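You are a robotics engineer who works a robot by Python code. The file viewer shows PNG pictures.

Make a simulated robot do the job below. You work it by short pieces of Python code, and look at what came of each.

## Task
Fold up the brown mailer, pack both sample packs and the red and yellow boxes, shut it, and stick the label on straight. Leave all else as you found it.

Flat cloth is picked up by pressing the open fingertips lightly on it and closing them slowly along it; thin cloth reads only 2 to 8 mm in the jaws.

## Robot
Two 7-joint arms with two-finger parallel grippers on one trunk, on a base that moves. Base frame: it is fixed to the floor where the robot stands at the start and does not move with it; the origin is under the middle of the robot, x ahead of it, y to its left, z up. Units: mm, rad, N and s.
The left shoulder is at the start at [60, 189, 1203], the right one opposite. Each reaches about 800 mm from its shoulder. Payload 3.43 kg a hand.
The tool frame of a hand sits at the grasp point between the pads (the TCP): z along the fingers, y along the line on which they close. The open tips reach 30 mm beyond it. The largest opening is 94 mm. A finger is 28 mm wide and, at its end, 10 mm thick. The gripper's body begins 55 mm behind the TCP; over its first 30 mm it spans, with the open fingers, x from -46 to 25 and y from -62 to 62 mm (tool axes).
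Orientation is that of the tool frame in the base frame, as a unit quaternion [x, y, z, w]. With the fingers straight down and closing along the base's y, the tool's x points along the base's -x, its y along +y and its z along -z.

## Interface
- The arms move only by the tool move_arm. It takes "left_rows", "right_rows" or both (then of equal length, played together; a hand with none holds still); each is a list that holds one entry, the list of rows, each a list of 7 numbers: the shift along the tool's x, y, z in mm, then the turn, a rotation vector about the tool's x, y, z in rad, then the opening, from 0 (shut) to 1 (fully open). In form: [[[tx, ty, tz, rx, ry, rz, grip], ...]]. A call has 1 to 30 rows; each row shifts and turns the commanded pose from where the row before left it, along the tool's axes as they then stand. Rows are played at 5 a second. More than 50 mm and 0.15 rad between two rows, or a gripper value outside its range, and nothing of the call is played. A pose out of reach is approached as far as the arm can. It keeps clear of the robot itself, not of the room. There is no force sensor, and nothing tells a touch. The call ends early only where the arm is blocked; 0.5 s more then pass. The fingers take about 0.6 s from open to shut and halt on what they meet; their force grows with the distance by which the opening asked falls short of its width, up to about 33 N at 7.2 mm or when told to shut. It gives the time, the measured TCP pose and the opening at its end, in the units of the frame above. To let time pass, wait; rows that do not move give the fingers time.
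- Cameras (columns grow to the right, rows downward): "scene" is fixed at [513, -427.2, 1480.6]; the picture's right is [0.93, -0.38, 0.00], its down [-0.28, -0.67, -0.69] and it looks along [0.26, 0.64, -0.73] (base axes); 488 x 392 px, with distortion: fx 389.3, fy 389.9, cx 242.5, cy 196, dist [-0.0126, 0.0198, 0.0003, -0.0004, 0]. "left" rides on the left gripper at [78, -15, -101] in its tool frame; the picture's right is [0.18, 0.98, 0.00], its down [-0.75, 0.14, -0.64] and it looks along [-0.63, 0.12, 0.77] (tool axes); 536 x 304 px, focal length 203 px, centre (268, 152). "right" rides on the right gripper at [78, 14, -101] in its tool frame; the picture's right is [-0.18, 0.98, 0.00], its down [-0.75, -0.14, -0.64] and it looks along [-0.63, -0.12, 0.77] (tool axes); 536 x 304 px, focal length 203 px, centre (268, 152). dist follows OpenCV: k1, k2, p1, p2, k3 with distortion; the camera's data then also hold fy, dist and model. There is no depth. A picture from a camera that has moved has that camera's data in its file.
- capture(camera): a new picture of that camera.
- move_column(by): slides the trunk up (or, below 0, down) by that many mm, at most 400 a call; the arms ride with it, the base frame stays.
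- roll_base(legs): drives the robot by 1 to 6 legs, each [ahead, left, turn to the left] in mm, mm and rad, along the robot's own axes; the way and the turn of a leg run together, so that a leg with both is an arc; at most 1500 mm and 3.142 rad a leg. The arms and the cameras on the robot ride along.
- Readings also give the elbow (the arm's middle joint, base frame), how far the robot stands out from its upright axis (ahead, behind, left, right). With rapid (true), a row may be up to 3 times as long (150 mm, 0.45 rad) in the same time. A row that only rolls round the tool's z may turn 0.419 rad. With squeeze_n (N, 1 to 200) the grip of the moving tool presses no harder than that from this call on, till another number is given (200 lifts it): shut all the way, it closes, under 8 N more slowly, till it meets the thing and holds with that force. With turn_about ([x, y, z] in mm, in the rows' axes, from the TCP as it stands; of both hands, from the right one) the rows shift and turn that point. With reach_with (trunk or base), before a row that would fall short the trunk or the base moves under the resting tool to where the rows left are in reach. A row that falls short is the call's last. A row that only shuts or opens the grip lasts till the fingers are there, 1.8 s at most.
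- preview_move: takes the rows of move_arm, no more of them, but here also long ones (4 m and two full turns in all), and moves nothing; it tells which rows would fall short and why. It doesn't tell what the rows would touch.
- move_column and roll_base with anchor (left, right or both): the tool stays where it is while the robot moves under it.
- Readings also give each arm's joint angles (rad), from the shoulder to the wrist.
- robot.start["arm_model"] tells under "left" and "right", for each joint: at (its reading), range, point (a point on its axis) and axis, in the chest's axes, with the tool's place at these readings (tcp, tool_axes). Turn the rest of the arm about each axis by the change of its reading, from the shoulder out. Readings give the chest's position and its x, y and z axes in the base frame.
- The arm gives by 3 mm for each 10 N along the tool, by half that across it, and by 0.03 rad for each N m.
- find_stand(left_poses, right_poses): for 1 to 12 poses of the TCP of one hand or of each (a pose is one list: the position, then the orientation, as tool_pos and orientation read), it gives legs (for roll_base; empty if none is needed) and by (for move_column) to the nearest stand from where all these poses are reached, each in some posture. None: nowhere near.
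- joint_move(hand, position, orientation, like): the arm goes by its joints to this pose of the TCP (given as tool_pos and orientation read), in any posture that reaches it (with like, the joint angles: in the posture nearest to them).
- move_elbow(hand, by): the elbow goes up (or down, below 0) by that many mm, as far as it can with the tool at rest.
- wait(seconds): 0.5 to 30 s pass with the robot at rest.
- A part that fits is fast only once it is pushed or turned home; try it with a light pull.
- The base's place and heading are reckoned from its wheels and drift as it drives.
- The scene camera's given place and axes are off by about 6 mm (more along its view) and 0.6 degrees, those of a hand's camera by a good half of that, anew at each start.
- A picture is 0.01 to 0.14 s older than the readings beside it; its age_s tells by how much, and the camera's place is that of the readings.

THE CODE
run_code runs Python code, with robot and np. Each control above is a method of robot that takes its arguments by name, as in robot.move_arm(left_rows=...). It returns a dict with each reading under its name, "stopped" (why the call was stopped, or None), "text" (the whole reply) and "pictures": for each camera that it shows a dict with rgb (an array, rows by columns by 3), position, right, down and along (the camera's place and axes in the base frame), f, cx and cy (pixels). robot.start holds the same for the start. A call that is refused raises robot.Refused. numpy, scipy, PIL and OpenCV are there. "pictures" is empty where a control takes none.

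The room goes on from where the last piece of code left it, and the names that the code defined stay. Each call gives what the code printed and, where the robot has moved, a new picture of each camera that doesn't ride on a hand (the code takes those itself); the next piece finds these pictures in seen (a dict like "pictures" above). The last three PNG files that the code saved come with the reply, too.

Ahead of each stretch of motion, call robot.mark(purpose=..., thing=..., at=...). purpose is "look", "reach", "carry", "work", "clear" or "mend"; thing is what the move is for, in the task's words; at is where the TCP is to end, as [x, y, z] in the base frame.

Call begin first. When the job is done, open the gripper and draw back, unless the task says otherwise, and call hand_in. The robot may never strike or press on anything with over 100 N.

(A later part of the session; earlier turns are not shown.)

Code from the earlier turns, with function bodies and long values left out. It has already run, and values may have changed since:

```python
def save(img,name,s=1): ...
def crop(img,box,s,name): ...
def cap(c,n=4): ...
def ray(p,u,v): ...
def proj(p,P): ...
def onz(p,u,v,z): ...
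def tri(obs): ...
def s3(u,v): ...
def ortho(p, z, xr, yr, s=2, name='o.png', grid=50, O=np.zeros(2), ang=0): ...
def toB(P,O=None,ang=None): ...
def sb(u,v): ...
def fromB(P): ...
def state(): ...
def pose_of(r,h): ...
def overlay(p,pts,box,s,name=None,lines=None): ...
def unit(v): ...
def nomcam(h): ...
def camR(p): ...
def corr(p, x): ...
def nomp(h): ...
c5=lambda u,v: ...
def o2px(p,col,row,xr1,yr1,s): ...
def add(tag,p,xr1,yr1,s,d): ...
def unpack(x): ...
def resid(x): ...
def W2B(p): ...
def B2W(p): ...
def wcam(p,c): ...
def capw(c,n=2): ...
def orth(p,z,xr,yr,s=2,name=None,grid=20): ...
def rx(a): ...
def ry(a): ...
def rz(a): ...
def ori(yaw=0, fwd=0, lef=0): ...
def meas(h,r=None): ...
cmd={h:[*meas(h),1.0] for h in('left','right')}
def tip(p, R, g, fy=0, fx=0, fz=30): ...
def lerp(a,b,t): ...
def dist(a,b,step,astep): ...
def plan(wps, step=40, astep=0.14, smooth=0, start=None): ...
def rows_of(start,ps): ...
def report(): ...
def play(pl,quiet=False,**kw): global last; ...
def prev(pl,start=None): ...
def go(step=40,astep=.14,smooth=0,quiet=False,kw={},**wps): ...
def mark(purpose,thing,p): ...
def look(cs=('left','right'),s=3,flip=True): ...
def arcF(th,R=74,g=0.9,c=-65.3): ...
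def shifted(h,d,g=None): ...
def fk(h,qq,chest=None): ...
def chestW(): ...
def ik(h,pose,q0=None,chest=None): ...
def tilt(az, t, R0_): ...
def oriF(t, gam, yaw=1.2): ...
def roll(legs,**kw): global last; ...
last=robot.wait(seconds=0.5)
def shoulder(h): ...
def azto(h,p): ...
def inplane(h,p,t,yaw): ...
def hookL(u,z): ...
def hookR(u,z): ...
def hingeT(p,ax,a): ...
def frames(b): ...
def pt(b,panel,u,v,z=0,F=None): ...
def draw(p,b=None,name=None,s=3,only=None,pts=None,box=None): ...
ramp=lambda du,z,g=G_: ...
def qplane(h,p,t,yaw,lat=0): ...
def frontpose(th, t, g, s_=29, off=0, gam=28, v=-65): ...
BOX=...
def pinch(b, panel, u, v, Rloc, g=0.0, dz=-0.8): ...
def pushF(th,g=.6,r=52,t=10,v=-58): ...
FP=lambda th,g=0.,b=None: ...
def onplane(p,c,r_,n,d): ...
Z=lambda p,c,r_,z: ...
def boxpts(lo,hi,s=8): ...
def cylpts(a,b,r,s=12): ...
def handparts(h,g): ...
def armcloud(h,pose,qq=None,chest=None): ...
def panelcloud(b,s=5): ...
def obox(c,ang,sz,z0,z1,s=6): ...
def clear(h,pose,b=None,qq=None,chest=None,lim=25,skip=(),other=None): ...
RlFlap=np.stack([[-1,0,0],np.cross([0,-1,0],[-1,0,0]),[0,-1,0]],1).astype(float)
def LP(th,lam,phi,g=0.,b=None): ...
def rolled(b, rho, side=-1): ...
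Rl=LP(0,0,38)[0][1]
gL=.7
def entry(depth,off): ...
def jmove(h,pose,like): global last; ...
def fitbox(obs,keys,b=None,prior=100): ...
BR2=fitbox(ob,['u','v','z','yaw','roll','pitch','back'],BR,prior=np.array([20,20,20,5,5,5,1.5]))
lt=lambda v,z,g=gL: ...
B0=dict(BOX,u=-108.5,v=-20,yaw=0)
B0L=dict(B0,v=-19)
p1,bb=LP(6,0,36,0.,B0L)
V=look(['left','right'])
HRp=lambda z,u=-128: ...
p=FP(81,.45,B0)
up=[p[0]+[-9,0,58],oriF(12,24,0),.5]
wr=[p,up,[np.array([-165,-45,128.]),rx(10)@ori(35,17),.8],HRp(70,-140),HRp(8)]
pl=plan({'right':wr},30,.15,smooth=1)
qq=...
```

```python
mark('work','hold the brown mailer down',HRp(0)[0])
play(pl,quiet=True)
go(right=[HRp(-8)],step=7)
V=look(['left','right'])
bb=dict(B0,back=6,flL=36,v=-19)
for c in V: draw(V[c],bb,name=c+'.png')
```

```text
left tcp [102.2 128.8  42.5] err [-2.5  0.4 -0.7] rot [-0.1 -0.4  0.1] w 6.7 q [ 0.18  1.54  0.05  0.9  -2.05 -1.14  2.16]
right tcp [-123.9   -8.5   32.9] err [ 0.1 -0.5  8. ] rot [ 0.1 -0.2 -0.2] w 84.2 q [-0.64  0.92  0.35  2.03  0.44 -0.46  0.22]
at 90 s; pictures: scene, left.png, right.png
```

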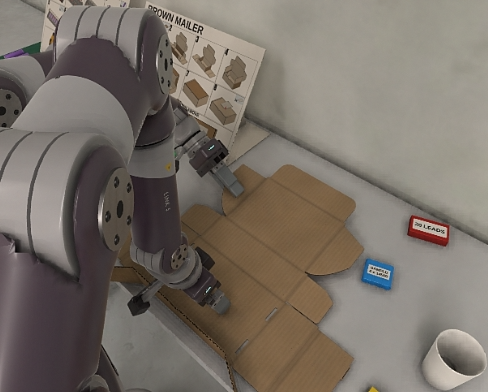

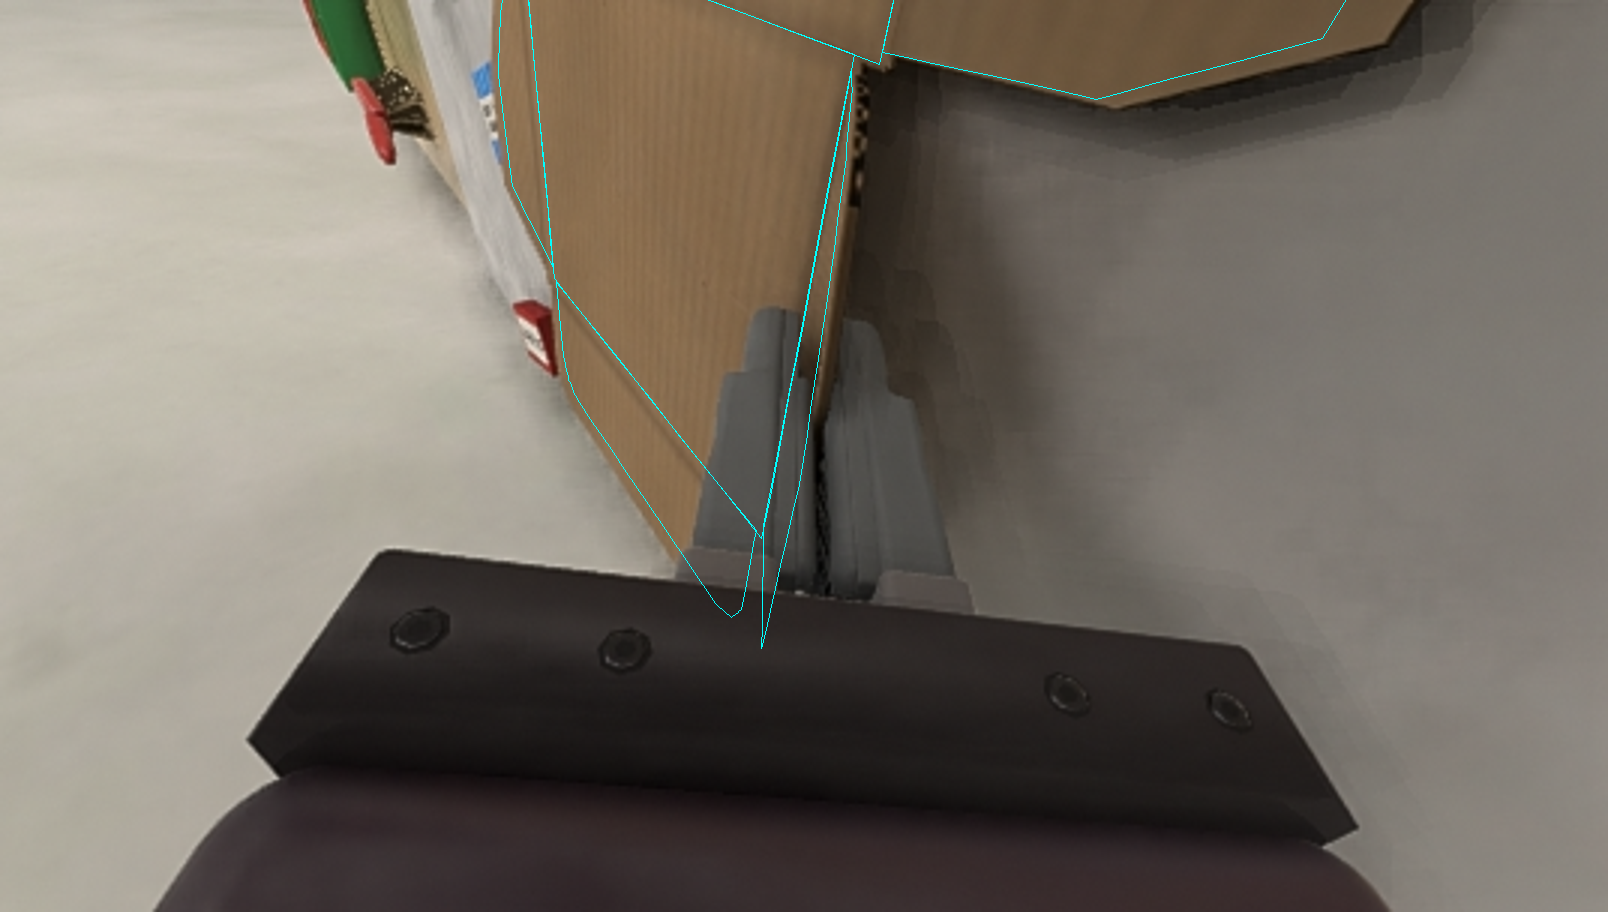

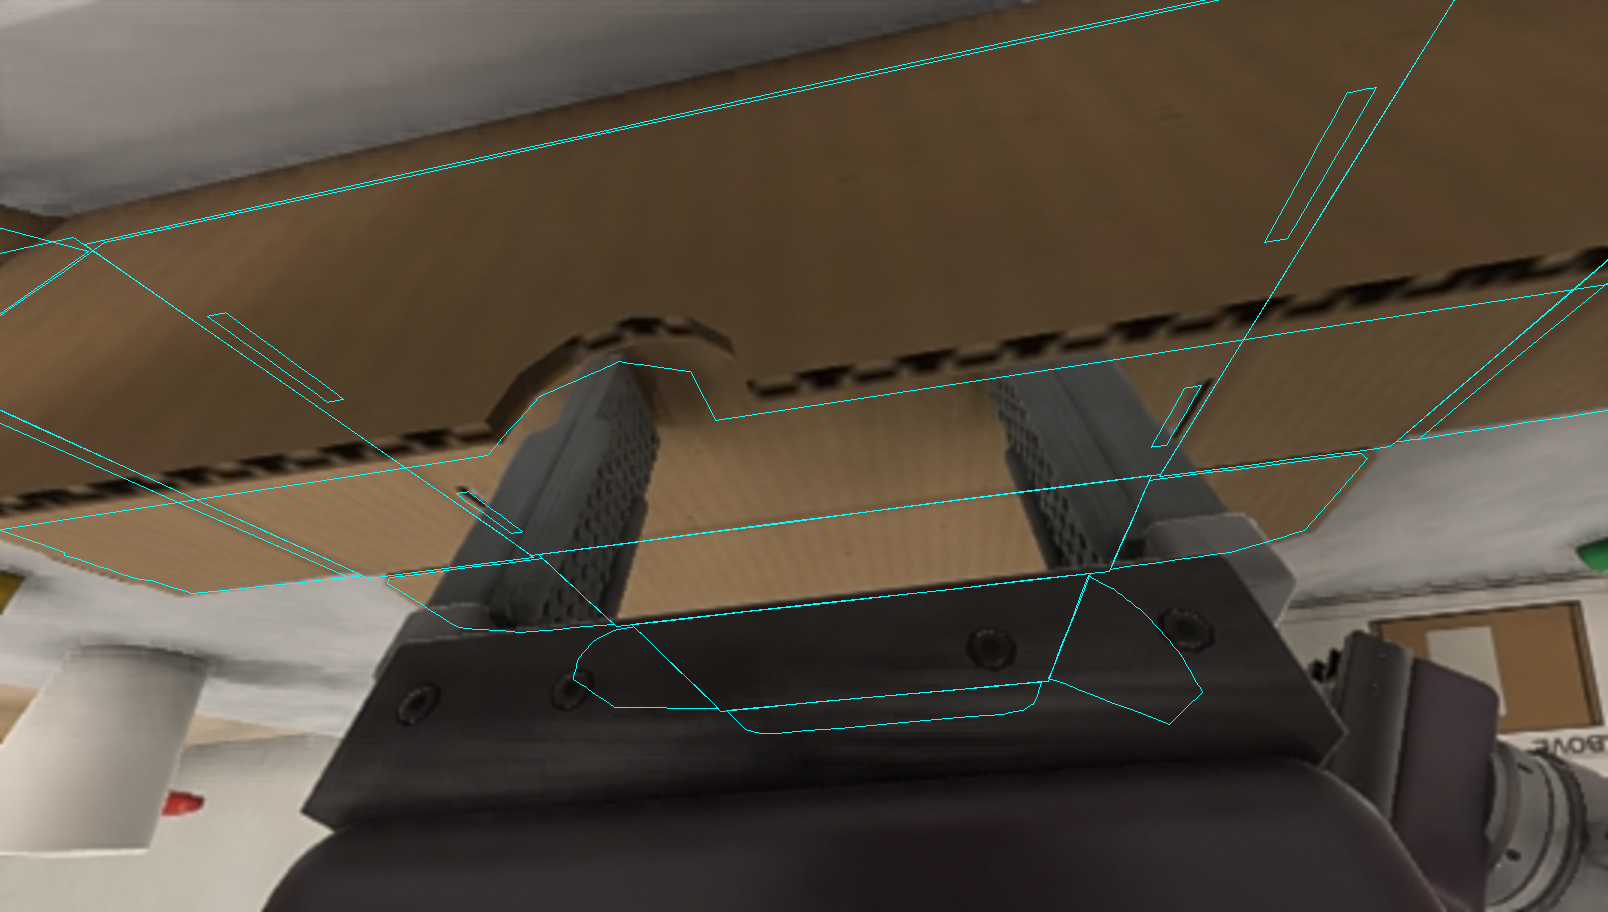

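```python
Lp,Rp=V['left'],V['right']; Sp=capw('scene'); save(Sp['rgb'],'scene.png',3)
ob=[(Lp,'beL',143,163,1113,106),(Lp,'beL',131,187,1388,45),(Lp,'back',148.5,115,886,68),(Lp,'lid',297,-107,551,272),(Lp,'flR',269,-170,505,180),
 (Rp,'bot',25,-111.75,464,488),(Rp,'bot',25,111.75,1207,380),(Rp,'inR',70.6,-268.5,190,595),(Rp,'beL',131,187,1312,533)]
B3=fitbox(ob,['u','v','yaw','back','lid'],bb,prior=[20,20,5,5,3])
draw(Sp,B3,name='scene.png')
T=np.linalg.inv(frames(B3)['flL']); P,Rm=meas('left'); print((T@[*(P+Rm[:,2]*30),1])[:3],(T[:3,:3]@Rm).round(2))
```

```text
{'u': -106.0, 'v': -12.7, 'yaw': -0.5, 'back': 7.5, 'lid': -1.0} res px [ 3.1 -1.  -5.4 -0.9  1.5 -1.6 -0.5  1.9  0.8  1.   3.3 -0.7  3.6  0.4  1.  -2.1  3.1 -0.4]
[211.233 122.074  -0.429] [[-1.   -0.01  0.01]
 [-0.01 -0.   -1.  ]
 [ 0.01 -1.    0.  ]]
at 90 s; pictures: scene.png
```

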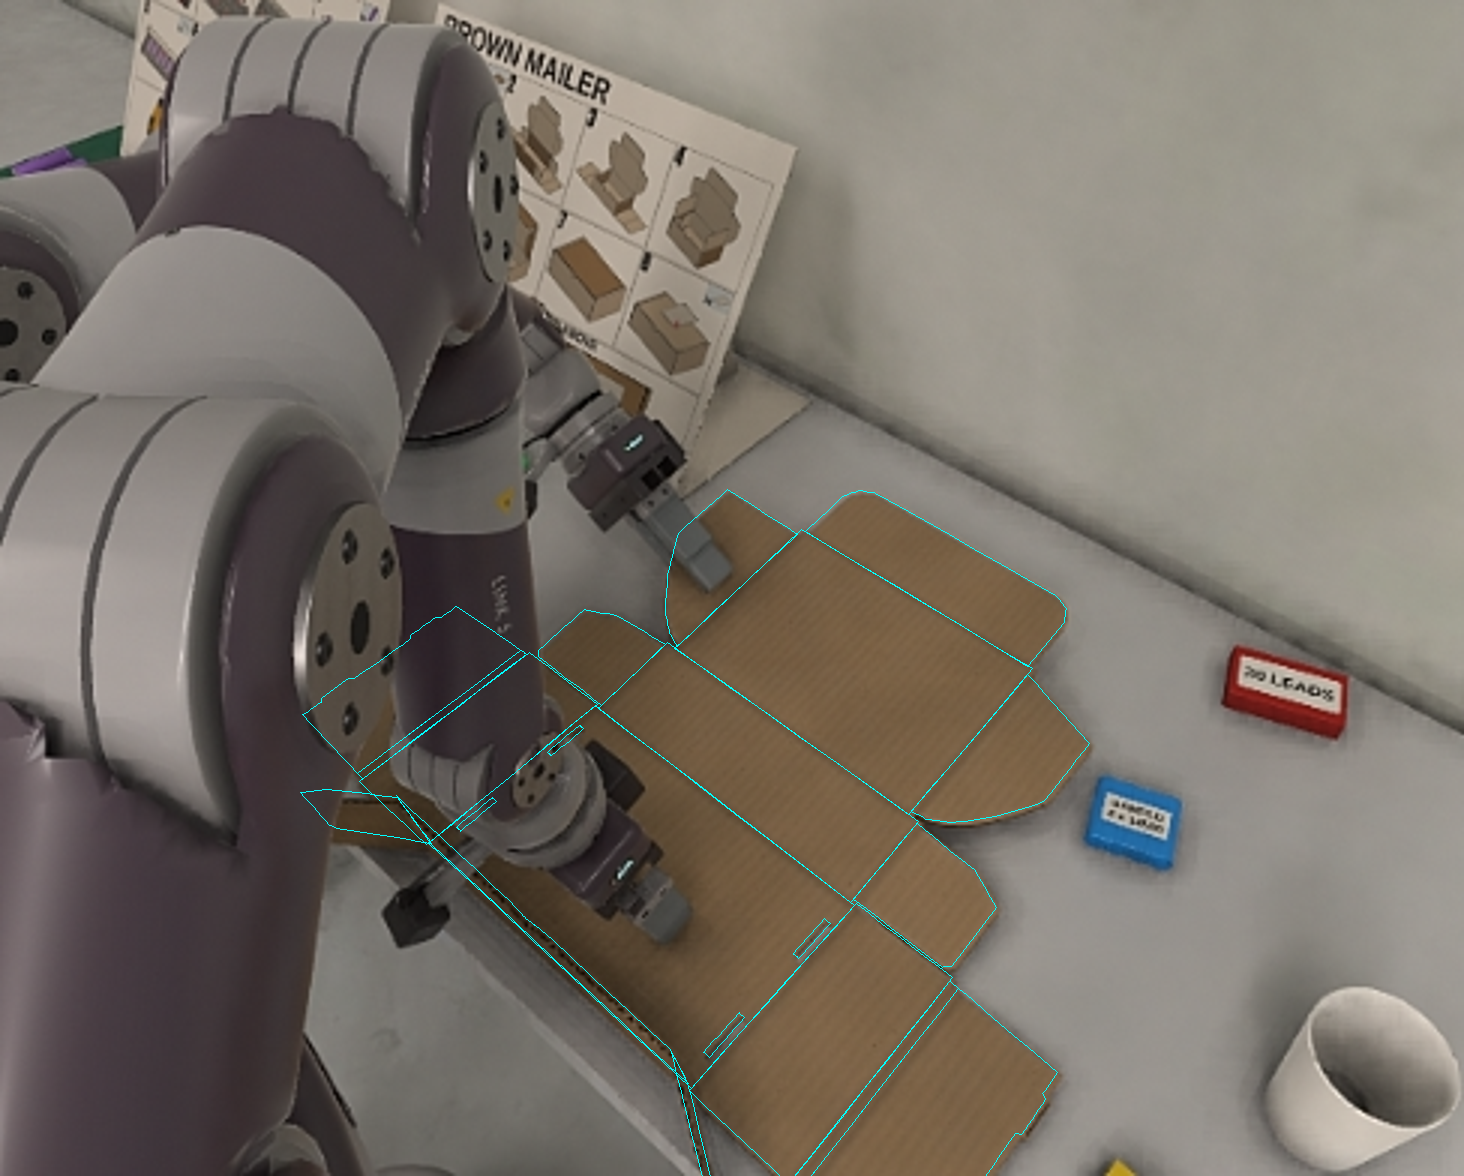

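```python
B0=dict(B3,v=-14.,back=0,lid=0)
def LP(th,lam,phi,g=0.,b=None):
    bb=dict(b or B0,back=th,lid=lam,flL=phi); return pinch(bb,'flL',212,123,RlFlap,g),bb
seqB=[(15,2,34),(30,4,28),(45,6,22),(60,8,15),(75,9,8),(90,10,1),(100,10,-4)]
pl=plan({'left':[LP(*s_)[0] for s_ in seqB]},14,.11); r=prev(pl)
mark('work','fold up the back wall',LP(*seqB[-1])[0][0])
play({'left':pl['left'][:8]})
if abs(meas('left')[0]-cmd['left'][0]).max()<9: play({'left':pl['left'][8:]})
V=look(['left','right','scene']); bb=LP(*seqB[-1])[1]
for c in V: draw(V[c],bb,name=c+'.png')
```

```text
18 rows: every row is in reach
left tcp [ 42.6 135.1 112.6] err [-2.6  0.4 -0.1] rot [ 0.1 -0.3  0.3] w 6.7 q [ 0.3   1.2   0.4   1.26 -1.64 -1.36  0.89]
right tcp [-124.1   -8.3   32.9] err [-0.1 -0.3  8. ] rot [ 0.1 -0.1 -0.1] w 84.2 q [-0.64  0.92  0.35  2.03  0.43 -0.46  0.22]
left tcp [-63.2 138.7 131.2] err [-2.9  0.2 -0.4] rot [ 0.   0.1 -0.2] w 6.7 q [ 0.37  1.17  0.56  1.2  -2.01 -1.64 -0.15]
right tcp [-124.4   -8.4   33. ] err [-0.4 -0.4  8.1] rot [ 0.1 -0.1 -0. ] w 84.2 q [-0.64  0.92  0.35  2.04  0.43 -0.46  0.22]
at 94 s; pictures: scene, left.png, right.png, scene.png
```

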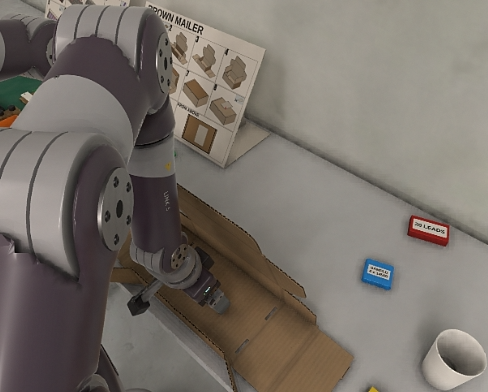

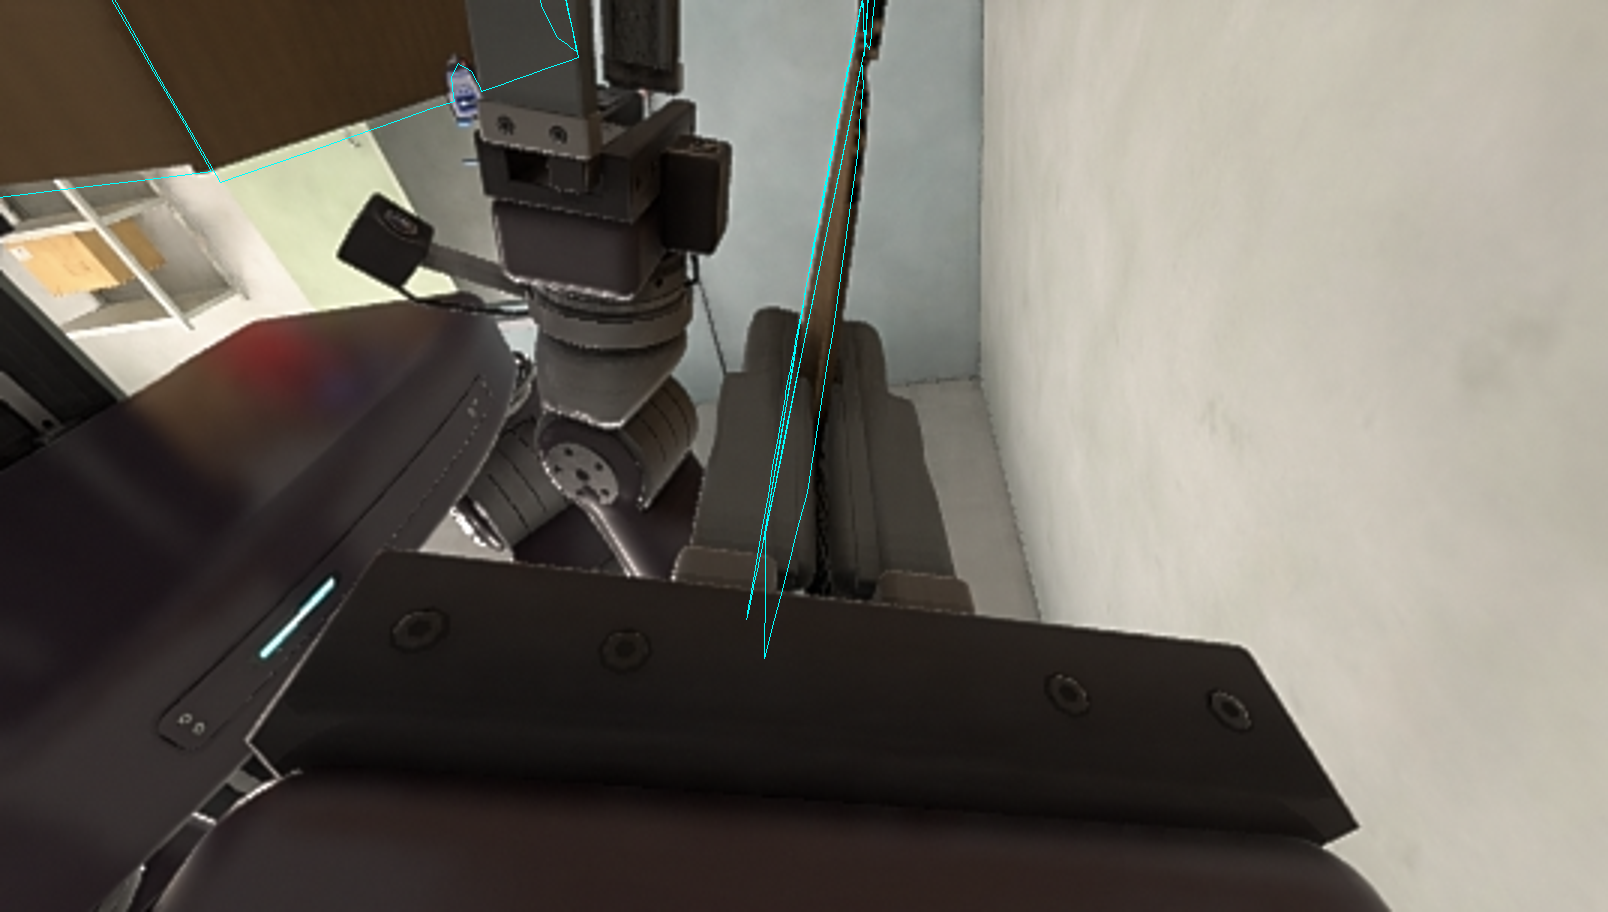

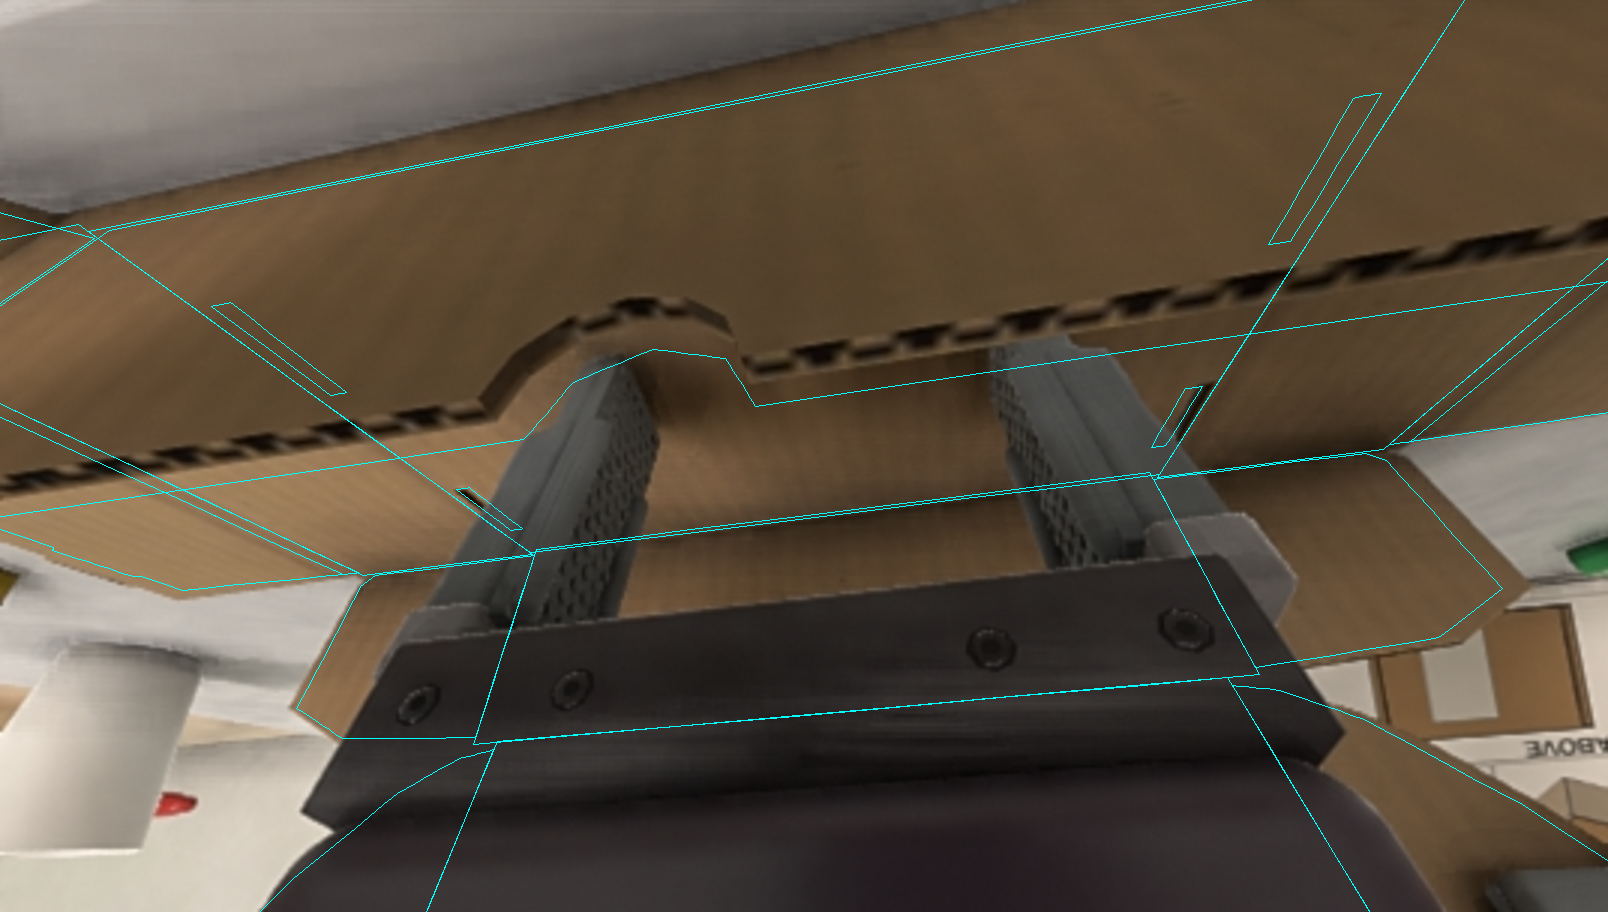

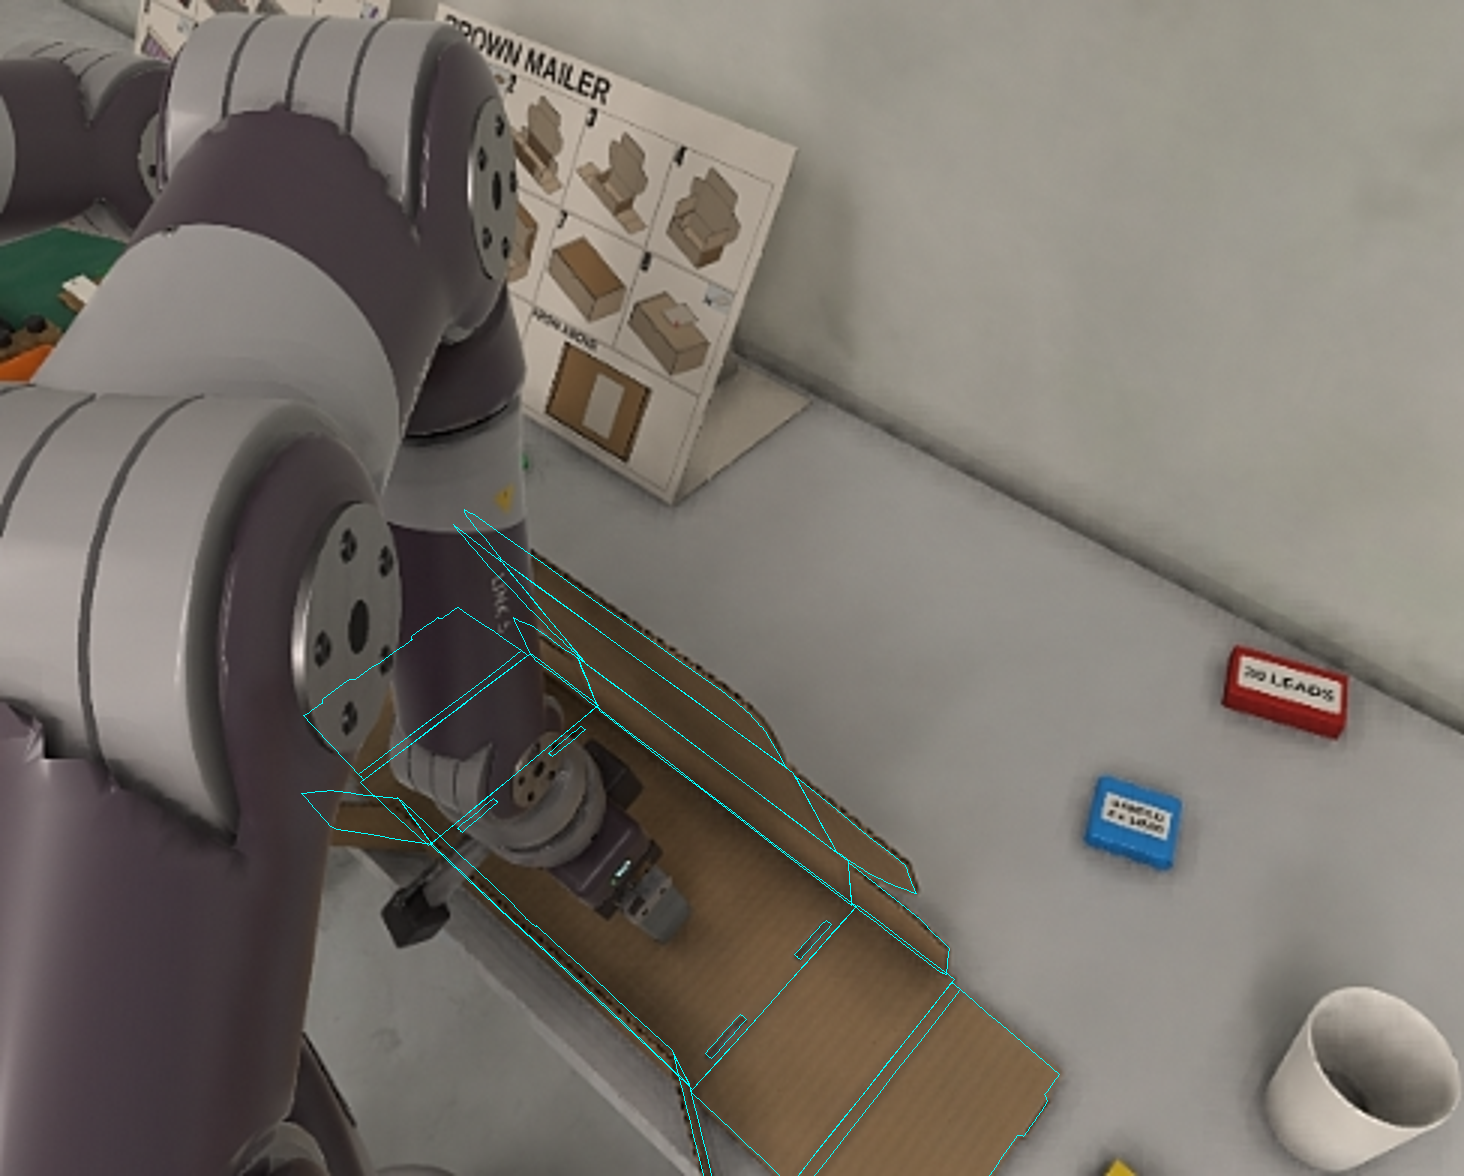

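```python
mark('work','crease the back wall',LP(150,0,-26)[0][0])
go(left=[LP(*s_)[0] for s_ in[(110,-2,-5),(118,-10,-5),(125,-18,-5)]],step=7)
b_=LP(125,-18,-5)[1]
WR=[np.array([-205,-275,135.]),oriF(12,24,0),.5]
wr=[HRp(30,-136),HRp(95,-160),[np.array([-190,-150,145.]),rx(12)@ori(45,15),.6],WR]
pl=plan({'right':wr},36,.15,smooth=1); r=prev(pl); qq=None
for x in pl['right']:
    qq,e=ik('right',x,qq); print(x[0].round(),qq.round(2),clear('right',x,b_,qq,lim=15,skip=['bot']))
print(clear('right',WR,LP(150,0,-26)[1],qq,lim=40))
qq=None
for s_ in[(130,-10,-12),(140,-4,-21),(150,0,-26)]:
    p,b2=LP(*s_); qq,e=ik('left',p,qq); print(s_,qq.round(2),clear('left',p,b2,qq,skip=[('finger','flL'),('finger','lid')]))
```

```text
left tcp [-85.9 140.4 122.7] err [-0.5  1.7  2.1] rot [-0.2 -1.1  0.4] w 7.4 q [ 0.39  1.16  0.59  1.24 -2.04 -1.61 -0.18]
right tcp [-125.8   -5.6   32.1] err [-1.9  2.4  7.2] rot [-0.   0.3  0.3] w 84.1 q [-0.64  0.92  0.35  2.03  0.42 -0.45  0.22]
14 rows: every row is in reach
[-131.   -8.   58.] [-0.65  0.84  0.34  2.1   0.45 -0.43  0.21] body-lid 12, wrist-tuck 7, fore-tuck 11
[-142.   -8.   90.] [-0.67  0.74  0.31  2.2   0.5  -0.41  0.18] body-lid 12, body-tuck 13
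[-154.  -17.  117.] [-0.66  0.64  0.31  2.3   0.47 -0.4   0.15] body-lid 13, body-tuck 13
[-164.  -43.  132.] [-0.57  0.55  0.34  2.4   0.27 -0.47  0.12] body-lid 11, body-tuck 11
[-171.  -70.  135.] [-0.44  0.52  0.38  2.46  0.08 -0.54  0.02] body-lid 11, body-tuck 10, body-flR 14
[-177.  -97.  139.] [-0.27  0.5   0.4   2.51 -0.09 -0.59 -0.12] 
[-183. -122.  141.] [-0.09  0.48  0.42  2.53 -0.25 -0.62 -0.3 ] 
[-187. -146.  142.] [ 0.09  0.48  0.43  2.54 -0.41 -0.62 -0.47] 
[-192. -170.  142.] [ 0.27  0.48  0.42  2.53 -0.59 -0.58 -0.63] 
[-195. -192.  142.] [ 0.42  0.51  0.4   2.51 -0.78 -0.54 -0.74] 
[-198. -213.  140.] [ 0.55  0.54  0.36  2.49 -0.98 -0.5  -0.81] 
[-200. -233.  138.] [ 0.66  0.6   0.29  2.46 -1.22 -0.46 -0.82] 
[-203. -254.  137.] [ 0.75  0.66  0.2   2.44 -1.48 -0.44 -0.78] 
[-205. -275.  135.] [ 0.82  0.72  0.12  2.4  -1.76 -0.44 -0.71] 

(130, -10, -12) [ 0.37  1.13  0.61  1.22 -2.13 -1.56 -0.36] cam-inL 17
(140, -4, -21) [ 0.34  1.03  0.68  1.27 -2.21 -1.41 -0.63] 
(150, 0, -26) [ 0.34  0.93  0.78  1.33 -2.19 -1.24 -0.91]
at 96 s; pictures: scene
```

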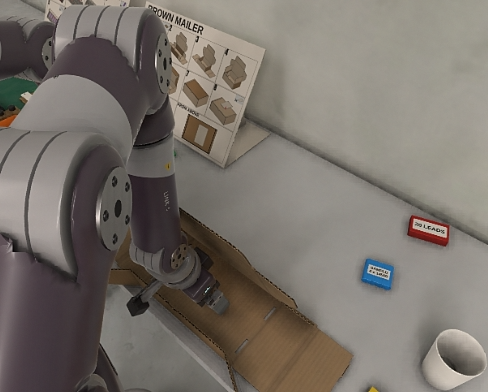

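```python
V=look(['left','right','scene'])
for c in V: draw(V[c],b_,name=c+'.png')
print(clear('left',cmd['left'],b_,last['left_joint angles'],skip=[('finger','flL'),('finger','lid')]))
```

```text
cam-table 14, cam-inL 13
at 96 s; pictures: left.png, right.png, scene.png
```

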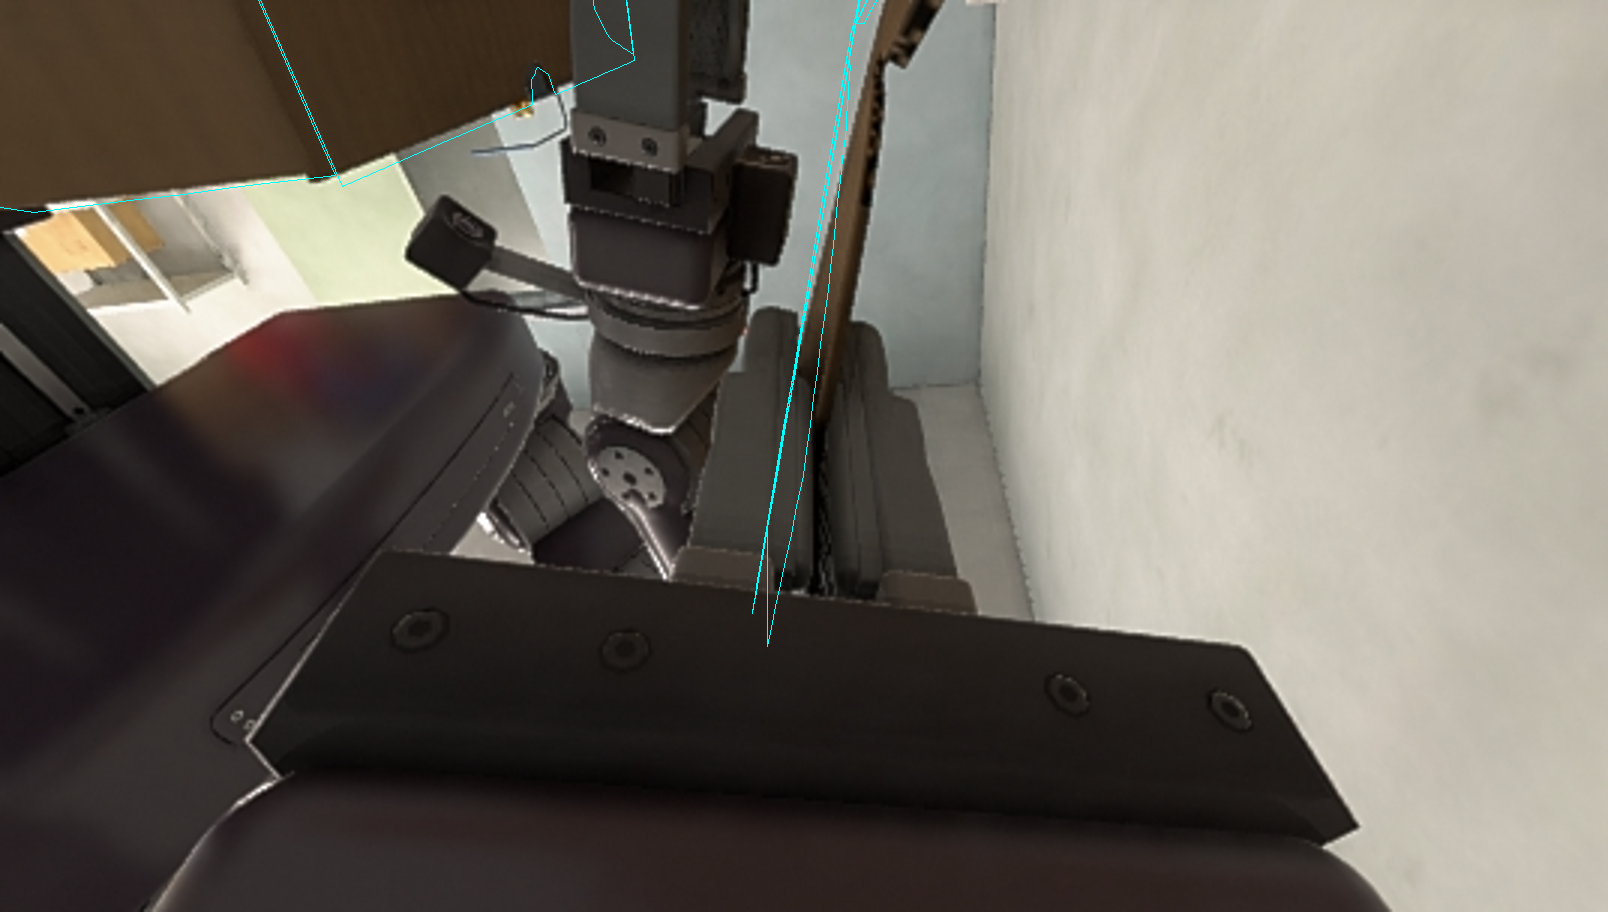

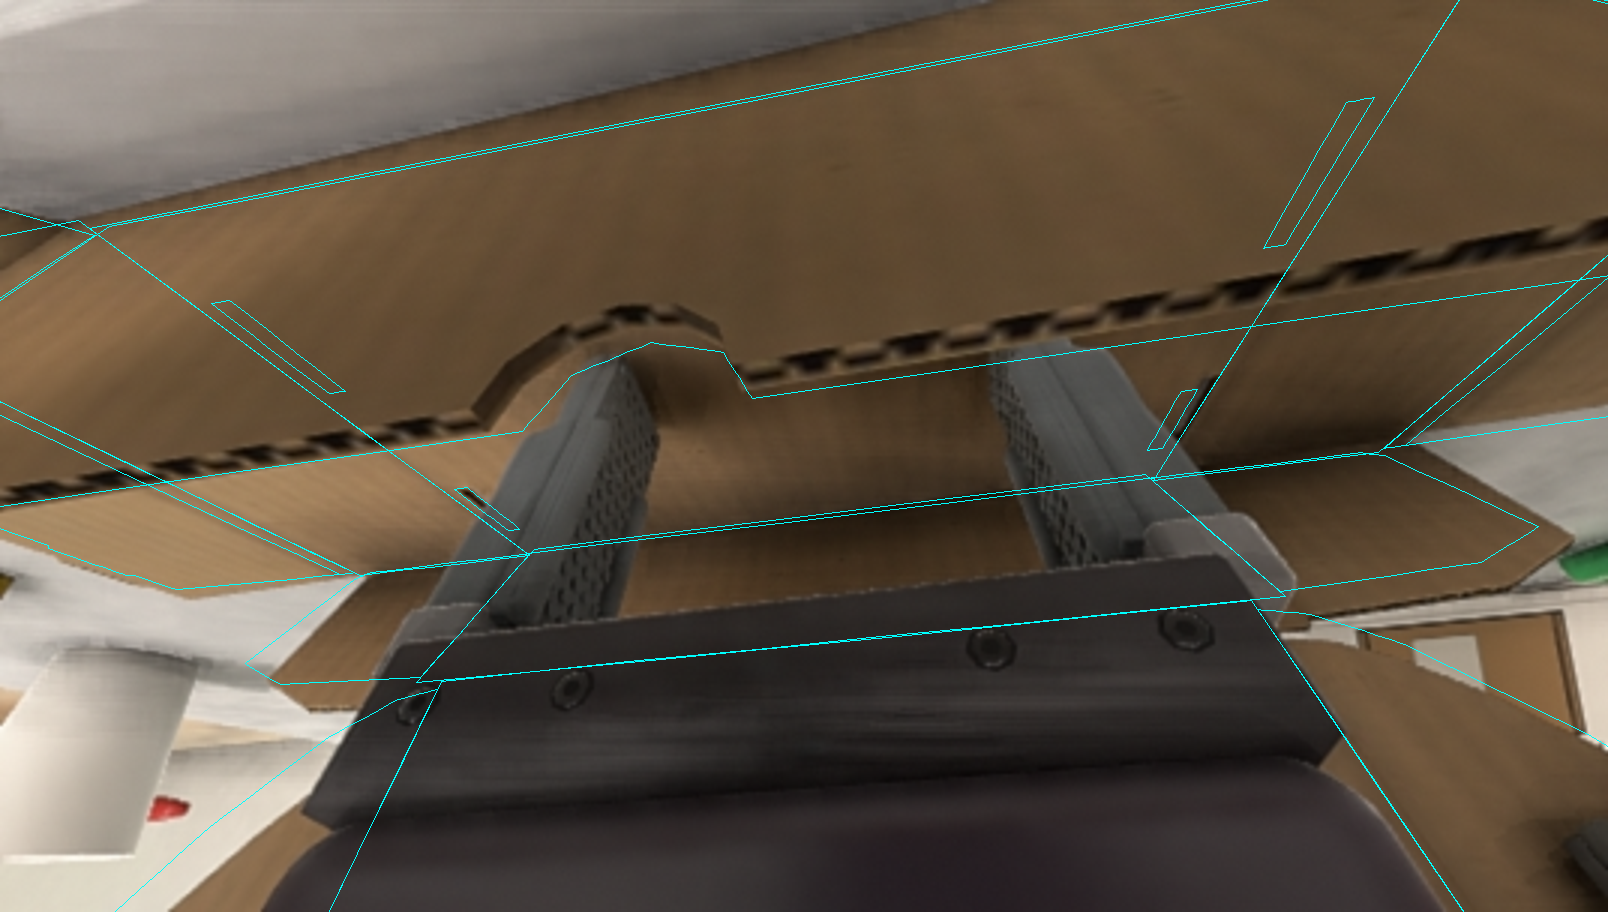

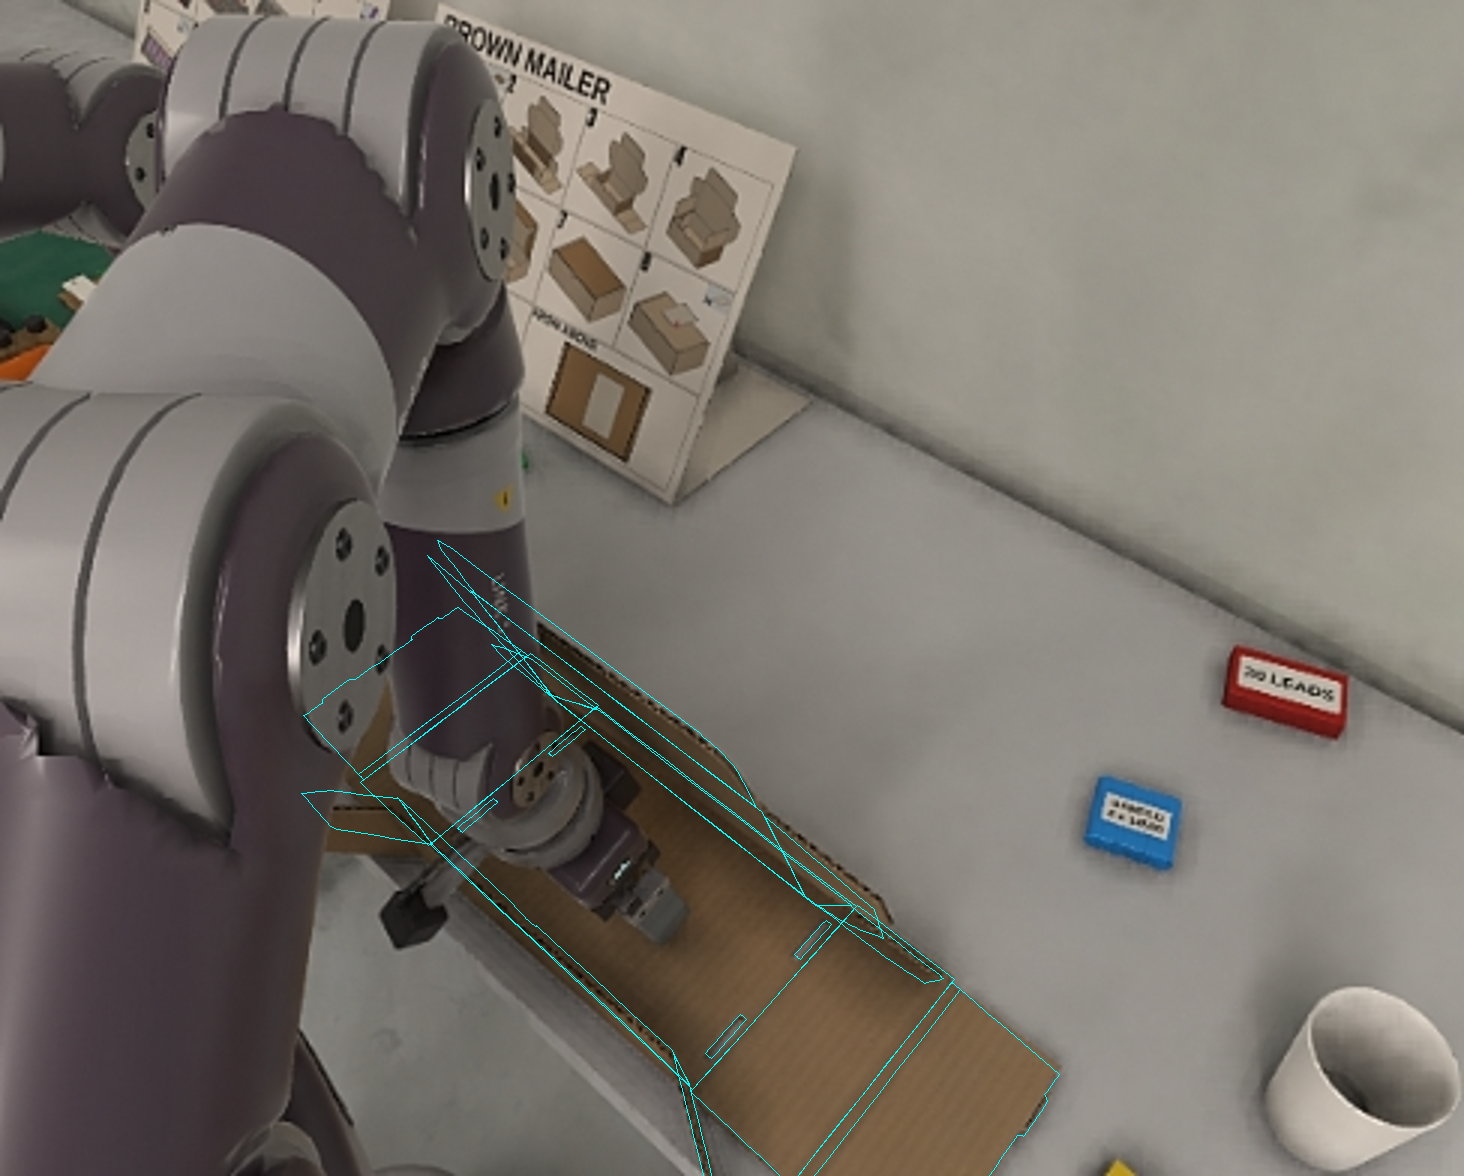

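```python
wr=[HRp(30,-148),HRp(95,-175),[np.array([-200,-150,145.]),rx(12)@ori(45,15),.6],WR]
pl=plan({'right':wr},36,.15,smooth=1); r=prev(pl)
assert 'every row' in r['text']
mark('clear','brown mailer',WR[0]); play(pl)
mark('work','crease the back wall',LP(150,0,-26)[0][0])
go(left=[LP(*s_)[0] for s_ in[(130,-10,-12),(138,-3,-20),(143,0,-24)]],step=9,astep=.1)
V=look(['left','right','scene']); b_=LP(143,0,-24)[1]
for c in V: draw(V[c],b_,name=c+'.png')
```

```text
14 rows: right hand would fall short: row 5, 6, 7, 8, 9, 10, 11, 12, 13, 14 (row 5: the arm would meet the robot's body; short by 27.0 mm and 0.14 rad; another posture of the arm reaches the last pose; with reach_with the robot looks for a place from which the rows are in reach)
Traceback (most recent call last):
  File "code65", line 4, in <module>
    assert 'every row' in r['text']
           ^^^^^^^^^^^^^^^^^^^^^^^^
AssertionError
at 96 s; pictures: scene
```

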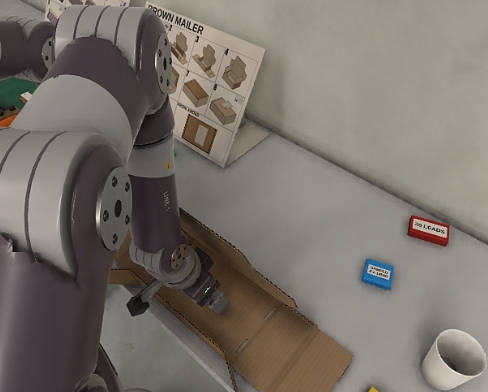

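```python
WR=[np.array([-175,-290,120.]),oriF(14,20,0),.5]
wr=[HRp(22,-140),tip([-143,-150,30],ori(5,18),.7,fx=14),tip([-150,-260,55],rx(6)@ori(35,18),.6,fx=14),WR]
pl=plan({'right':wr},38,.15,smooth=1); r=prev(pl); qq=None; b_=dict(B0,back=116,lid=-6,flL=-5)
for x in pl['right']:
    qq,e=ik('right',x,qq); print(x[0].round(),qq.round(2),clear('right',x,b_,qq,lim=15,skip=['bot']))
print(clear('right',WR,LP(150,0,-26)[1],qq,lim=40))
```

```text
15 rows: every row is in reach
[-134.  -20.   50.] [-0.62  0.85  0.36  2.11  0.39 -0.47  0.23] wrist-tuck 12, fore-tuck 10
[-137.  -55.   58.] [-0.51  0.81  0.4   2.17  0.29 -0.54  0.2 ] wrist-tuck 12, fore-tuck 12
[-138.  -91.   60.] [-0.37  0.8   0.43  2.21  0.19 -0.6   0.14] wrist-tuck 12, fore-tuck 11
[-139. -127.   63.] [-0.21  0.78  0.45  2.25  0.09 -0.65  0.02] 
[-141. -163.   67.] [-0.03  0.76  0.46  2.27 -0.02 -0.67 -0.14] 
[-143. -195.   74.] [ 0.15  0.74  0.45  2.29 -0.15 -0.66 -0.33] 
[-146. -226.   81.] [ 0.32  0.72  0.44  2.29 -0.3  -0.61 -0.5 ] 
[-149. -241.   86.] [ 0.42  0.7   0.42  2.29 -0.43 -0.58 -0.62] 
[-153. -254.   92.] [ 0.51  0.7   0.4   2.29 -0.58 -0.54 -0.71] 
[-156. -265.   97.] [ 0.58  0.69  0.37  2.29 -0.73 -0.5  -0.78] 
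[-160. -270.  102.] [ 0.63  0.7   0.34  2.29 -0.88 -0.48 -0.82] 
[-164. -275.  106.] [ 0.67  0.71  0.3   2.3  -1.04 -0.45 -0.84] 
[-167. -280.  111.] [ 0.71  0.72  0.25  2.3  -1.22 -0.43 -0.85] 
[-171. -285.  115.] [ 0.74  0.74  0.2   2.31 -1.4  -0.42 -0.83] 
[-175. -290.  120.] [ 0.77  0.75  0.15  2.31 -1.6  -0.42 -0.8 ]
at 96 s; pictures: scene
```

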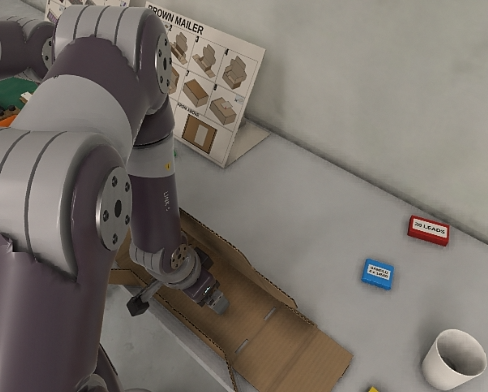

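```python
pl['right']=[HRp(10,-134)]+pl['right']
mark('clear','brown mailer',WR[0]); play(pl)
mark('work','crease the back wall',LP(146,0,-26)[0][0])
go(left=[LP(*s_)[0] for s_ in[(130,-10,-12),(138,-3,-20),(143,0,-24)]],step=9,astep=.1)
V=look(['left','right','scene']); b_=LP(143,0,-24)[1]
for c in V: draw(V[c],b_,name=c+'.png')
```

```text
left tcp [-87.6 140.4 124. ] err [-2.3  1.7  3.4] rot [-0.5 -0.8 -0.1] w 7.0 q [ 0.39  1.16  0.59  1.24 -2.05 -1.62 -0.18]
right tcp [-175.  -290.5  120.8] err [-0.  -0.5  0.8] rot [ 0.2  0.  -0.3] w 47.4 q [ 0.77  0.72  0.18  2.31 -1.6  -0.42 -0.8 ]
left tcp [-129.9  136.    98.7] err [-3.4  0.8  2.6] rot [-0.7 -0.2 -0.1] w 6.8 q [ 0.35  0.99  0.73  1.29 -2.22 -1.33 -0.78]
right tcp [-175.1 -290.6  120.8] err [-0.1 -0.6  0.8] rot [ 0.2  0.  -0.3] w 47.4 q [ 0.77  0.75  0.18  2.3  -1.56 -0.42 -0.85]
at 102 s; pictures: scene, left.png, right.png, scene.png
```

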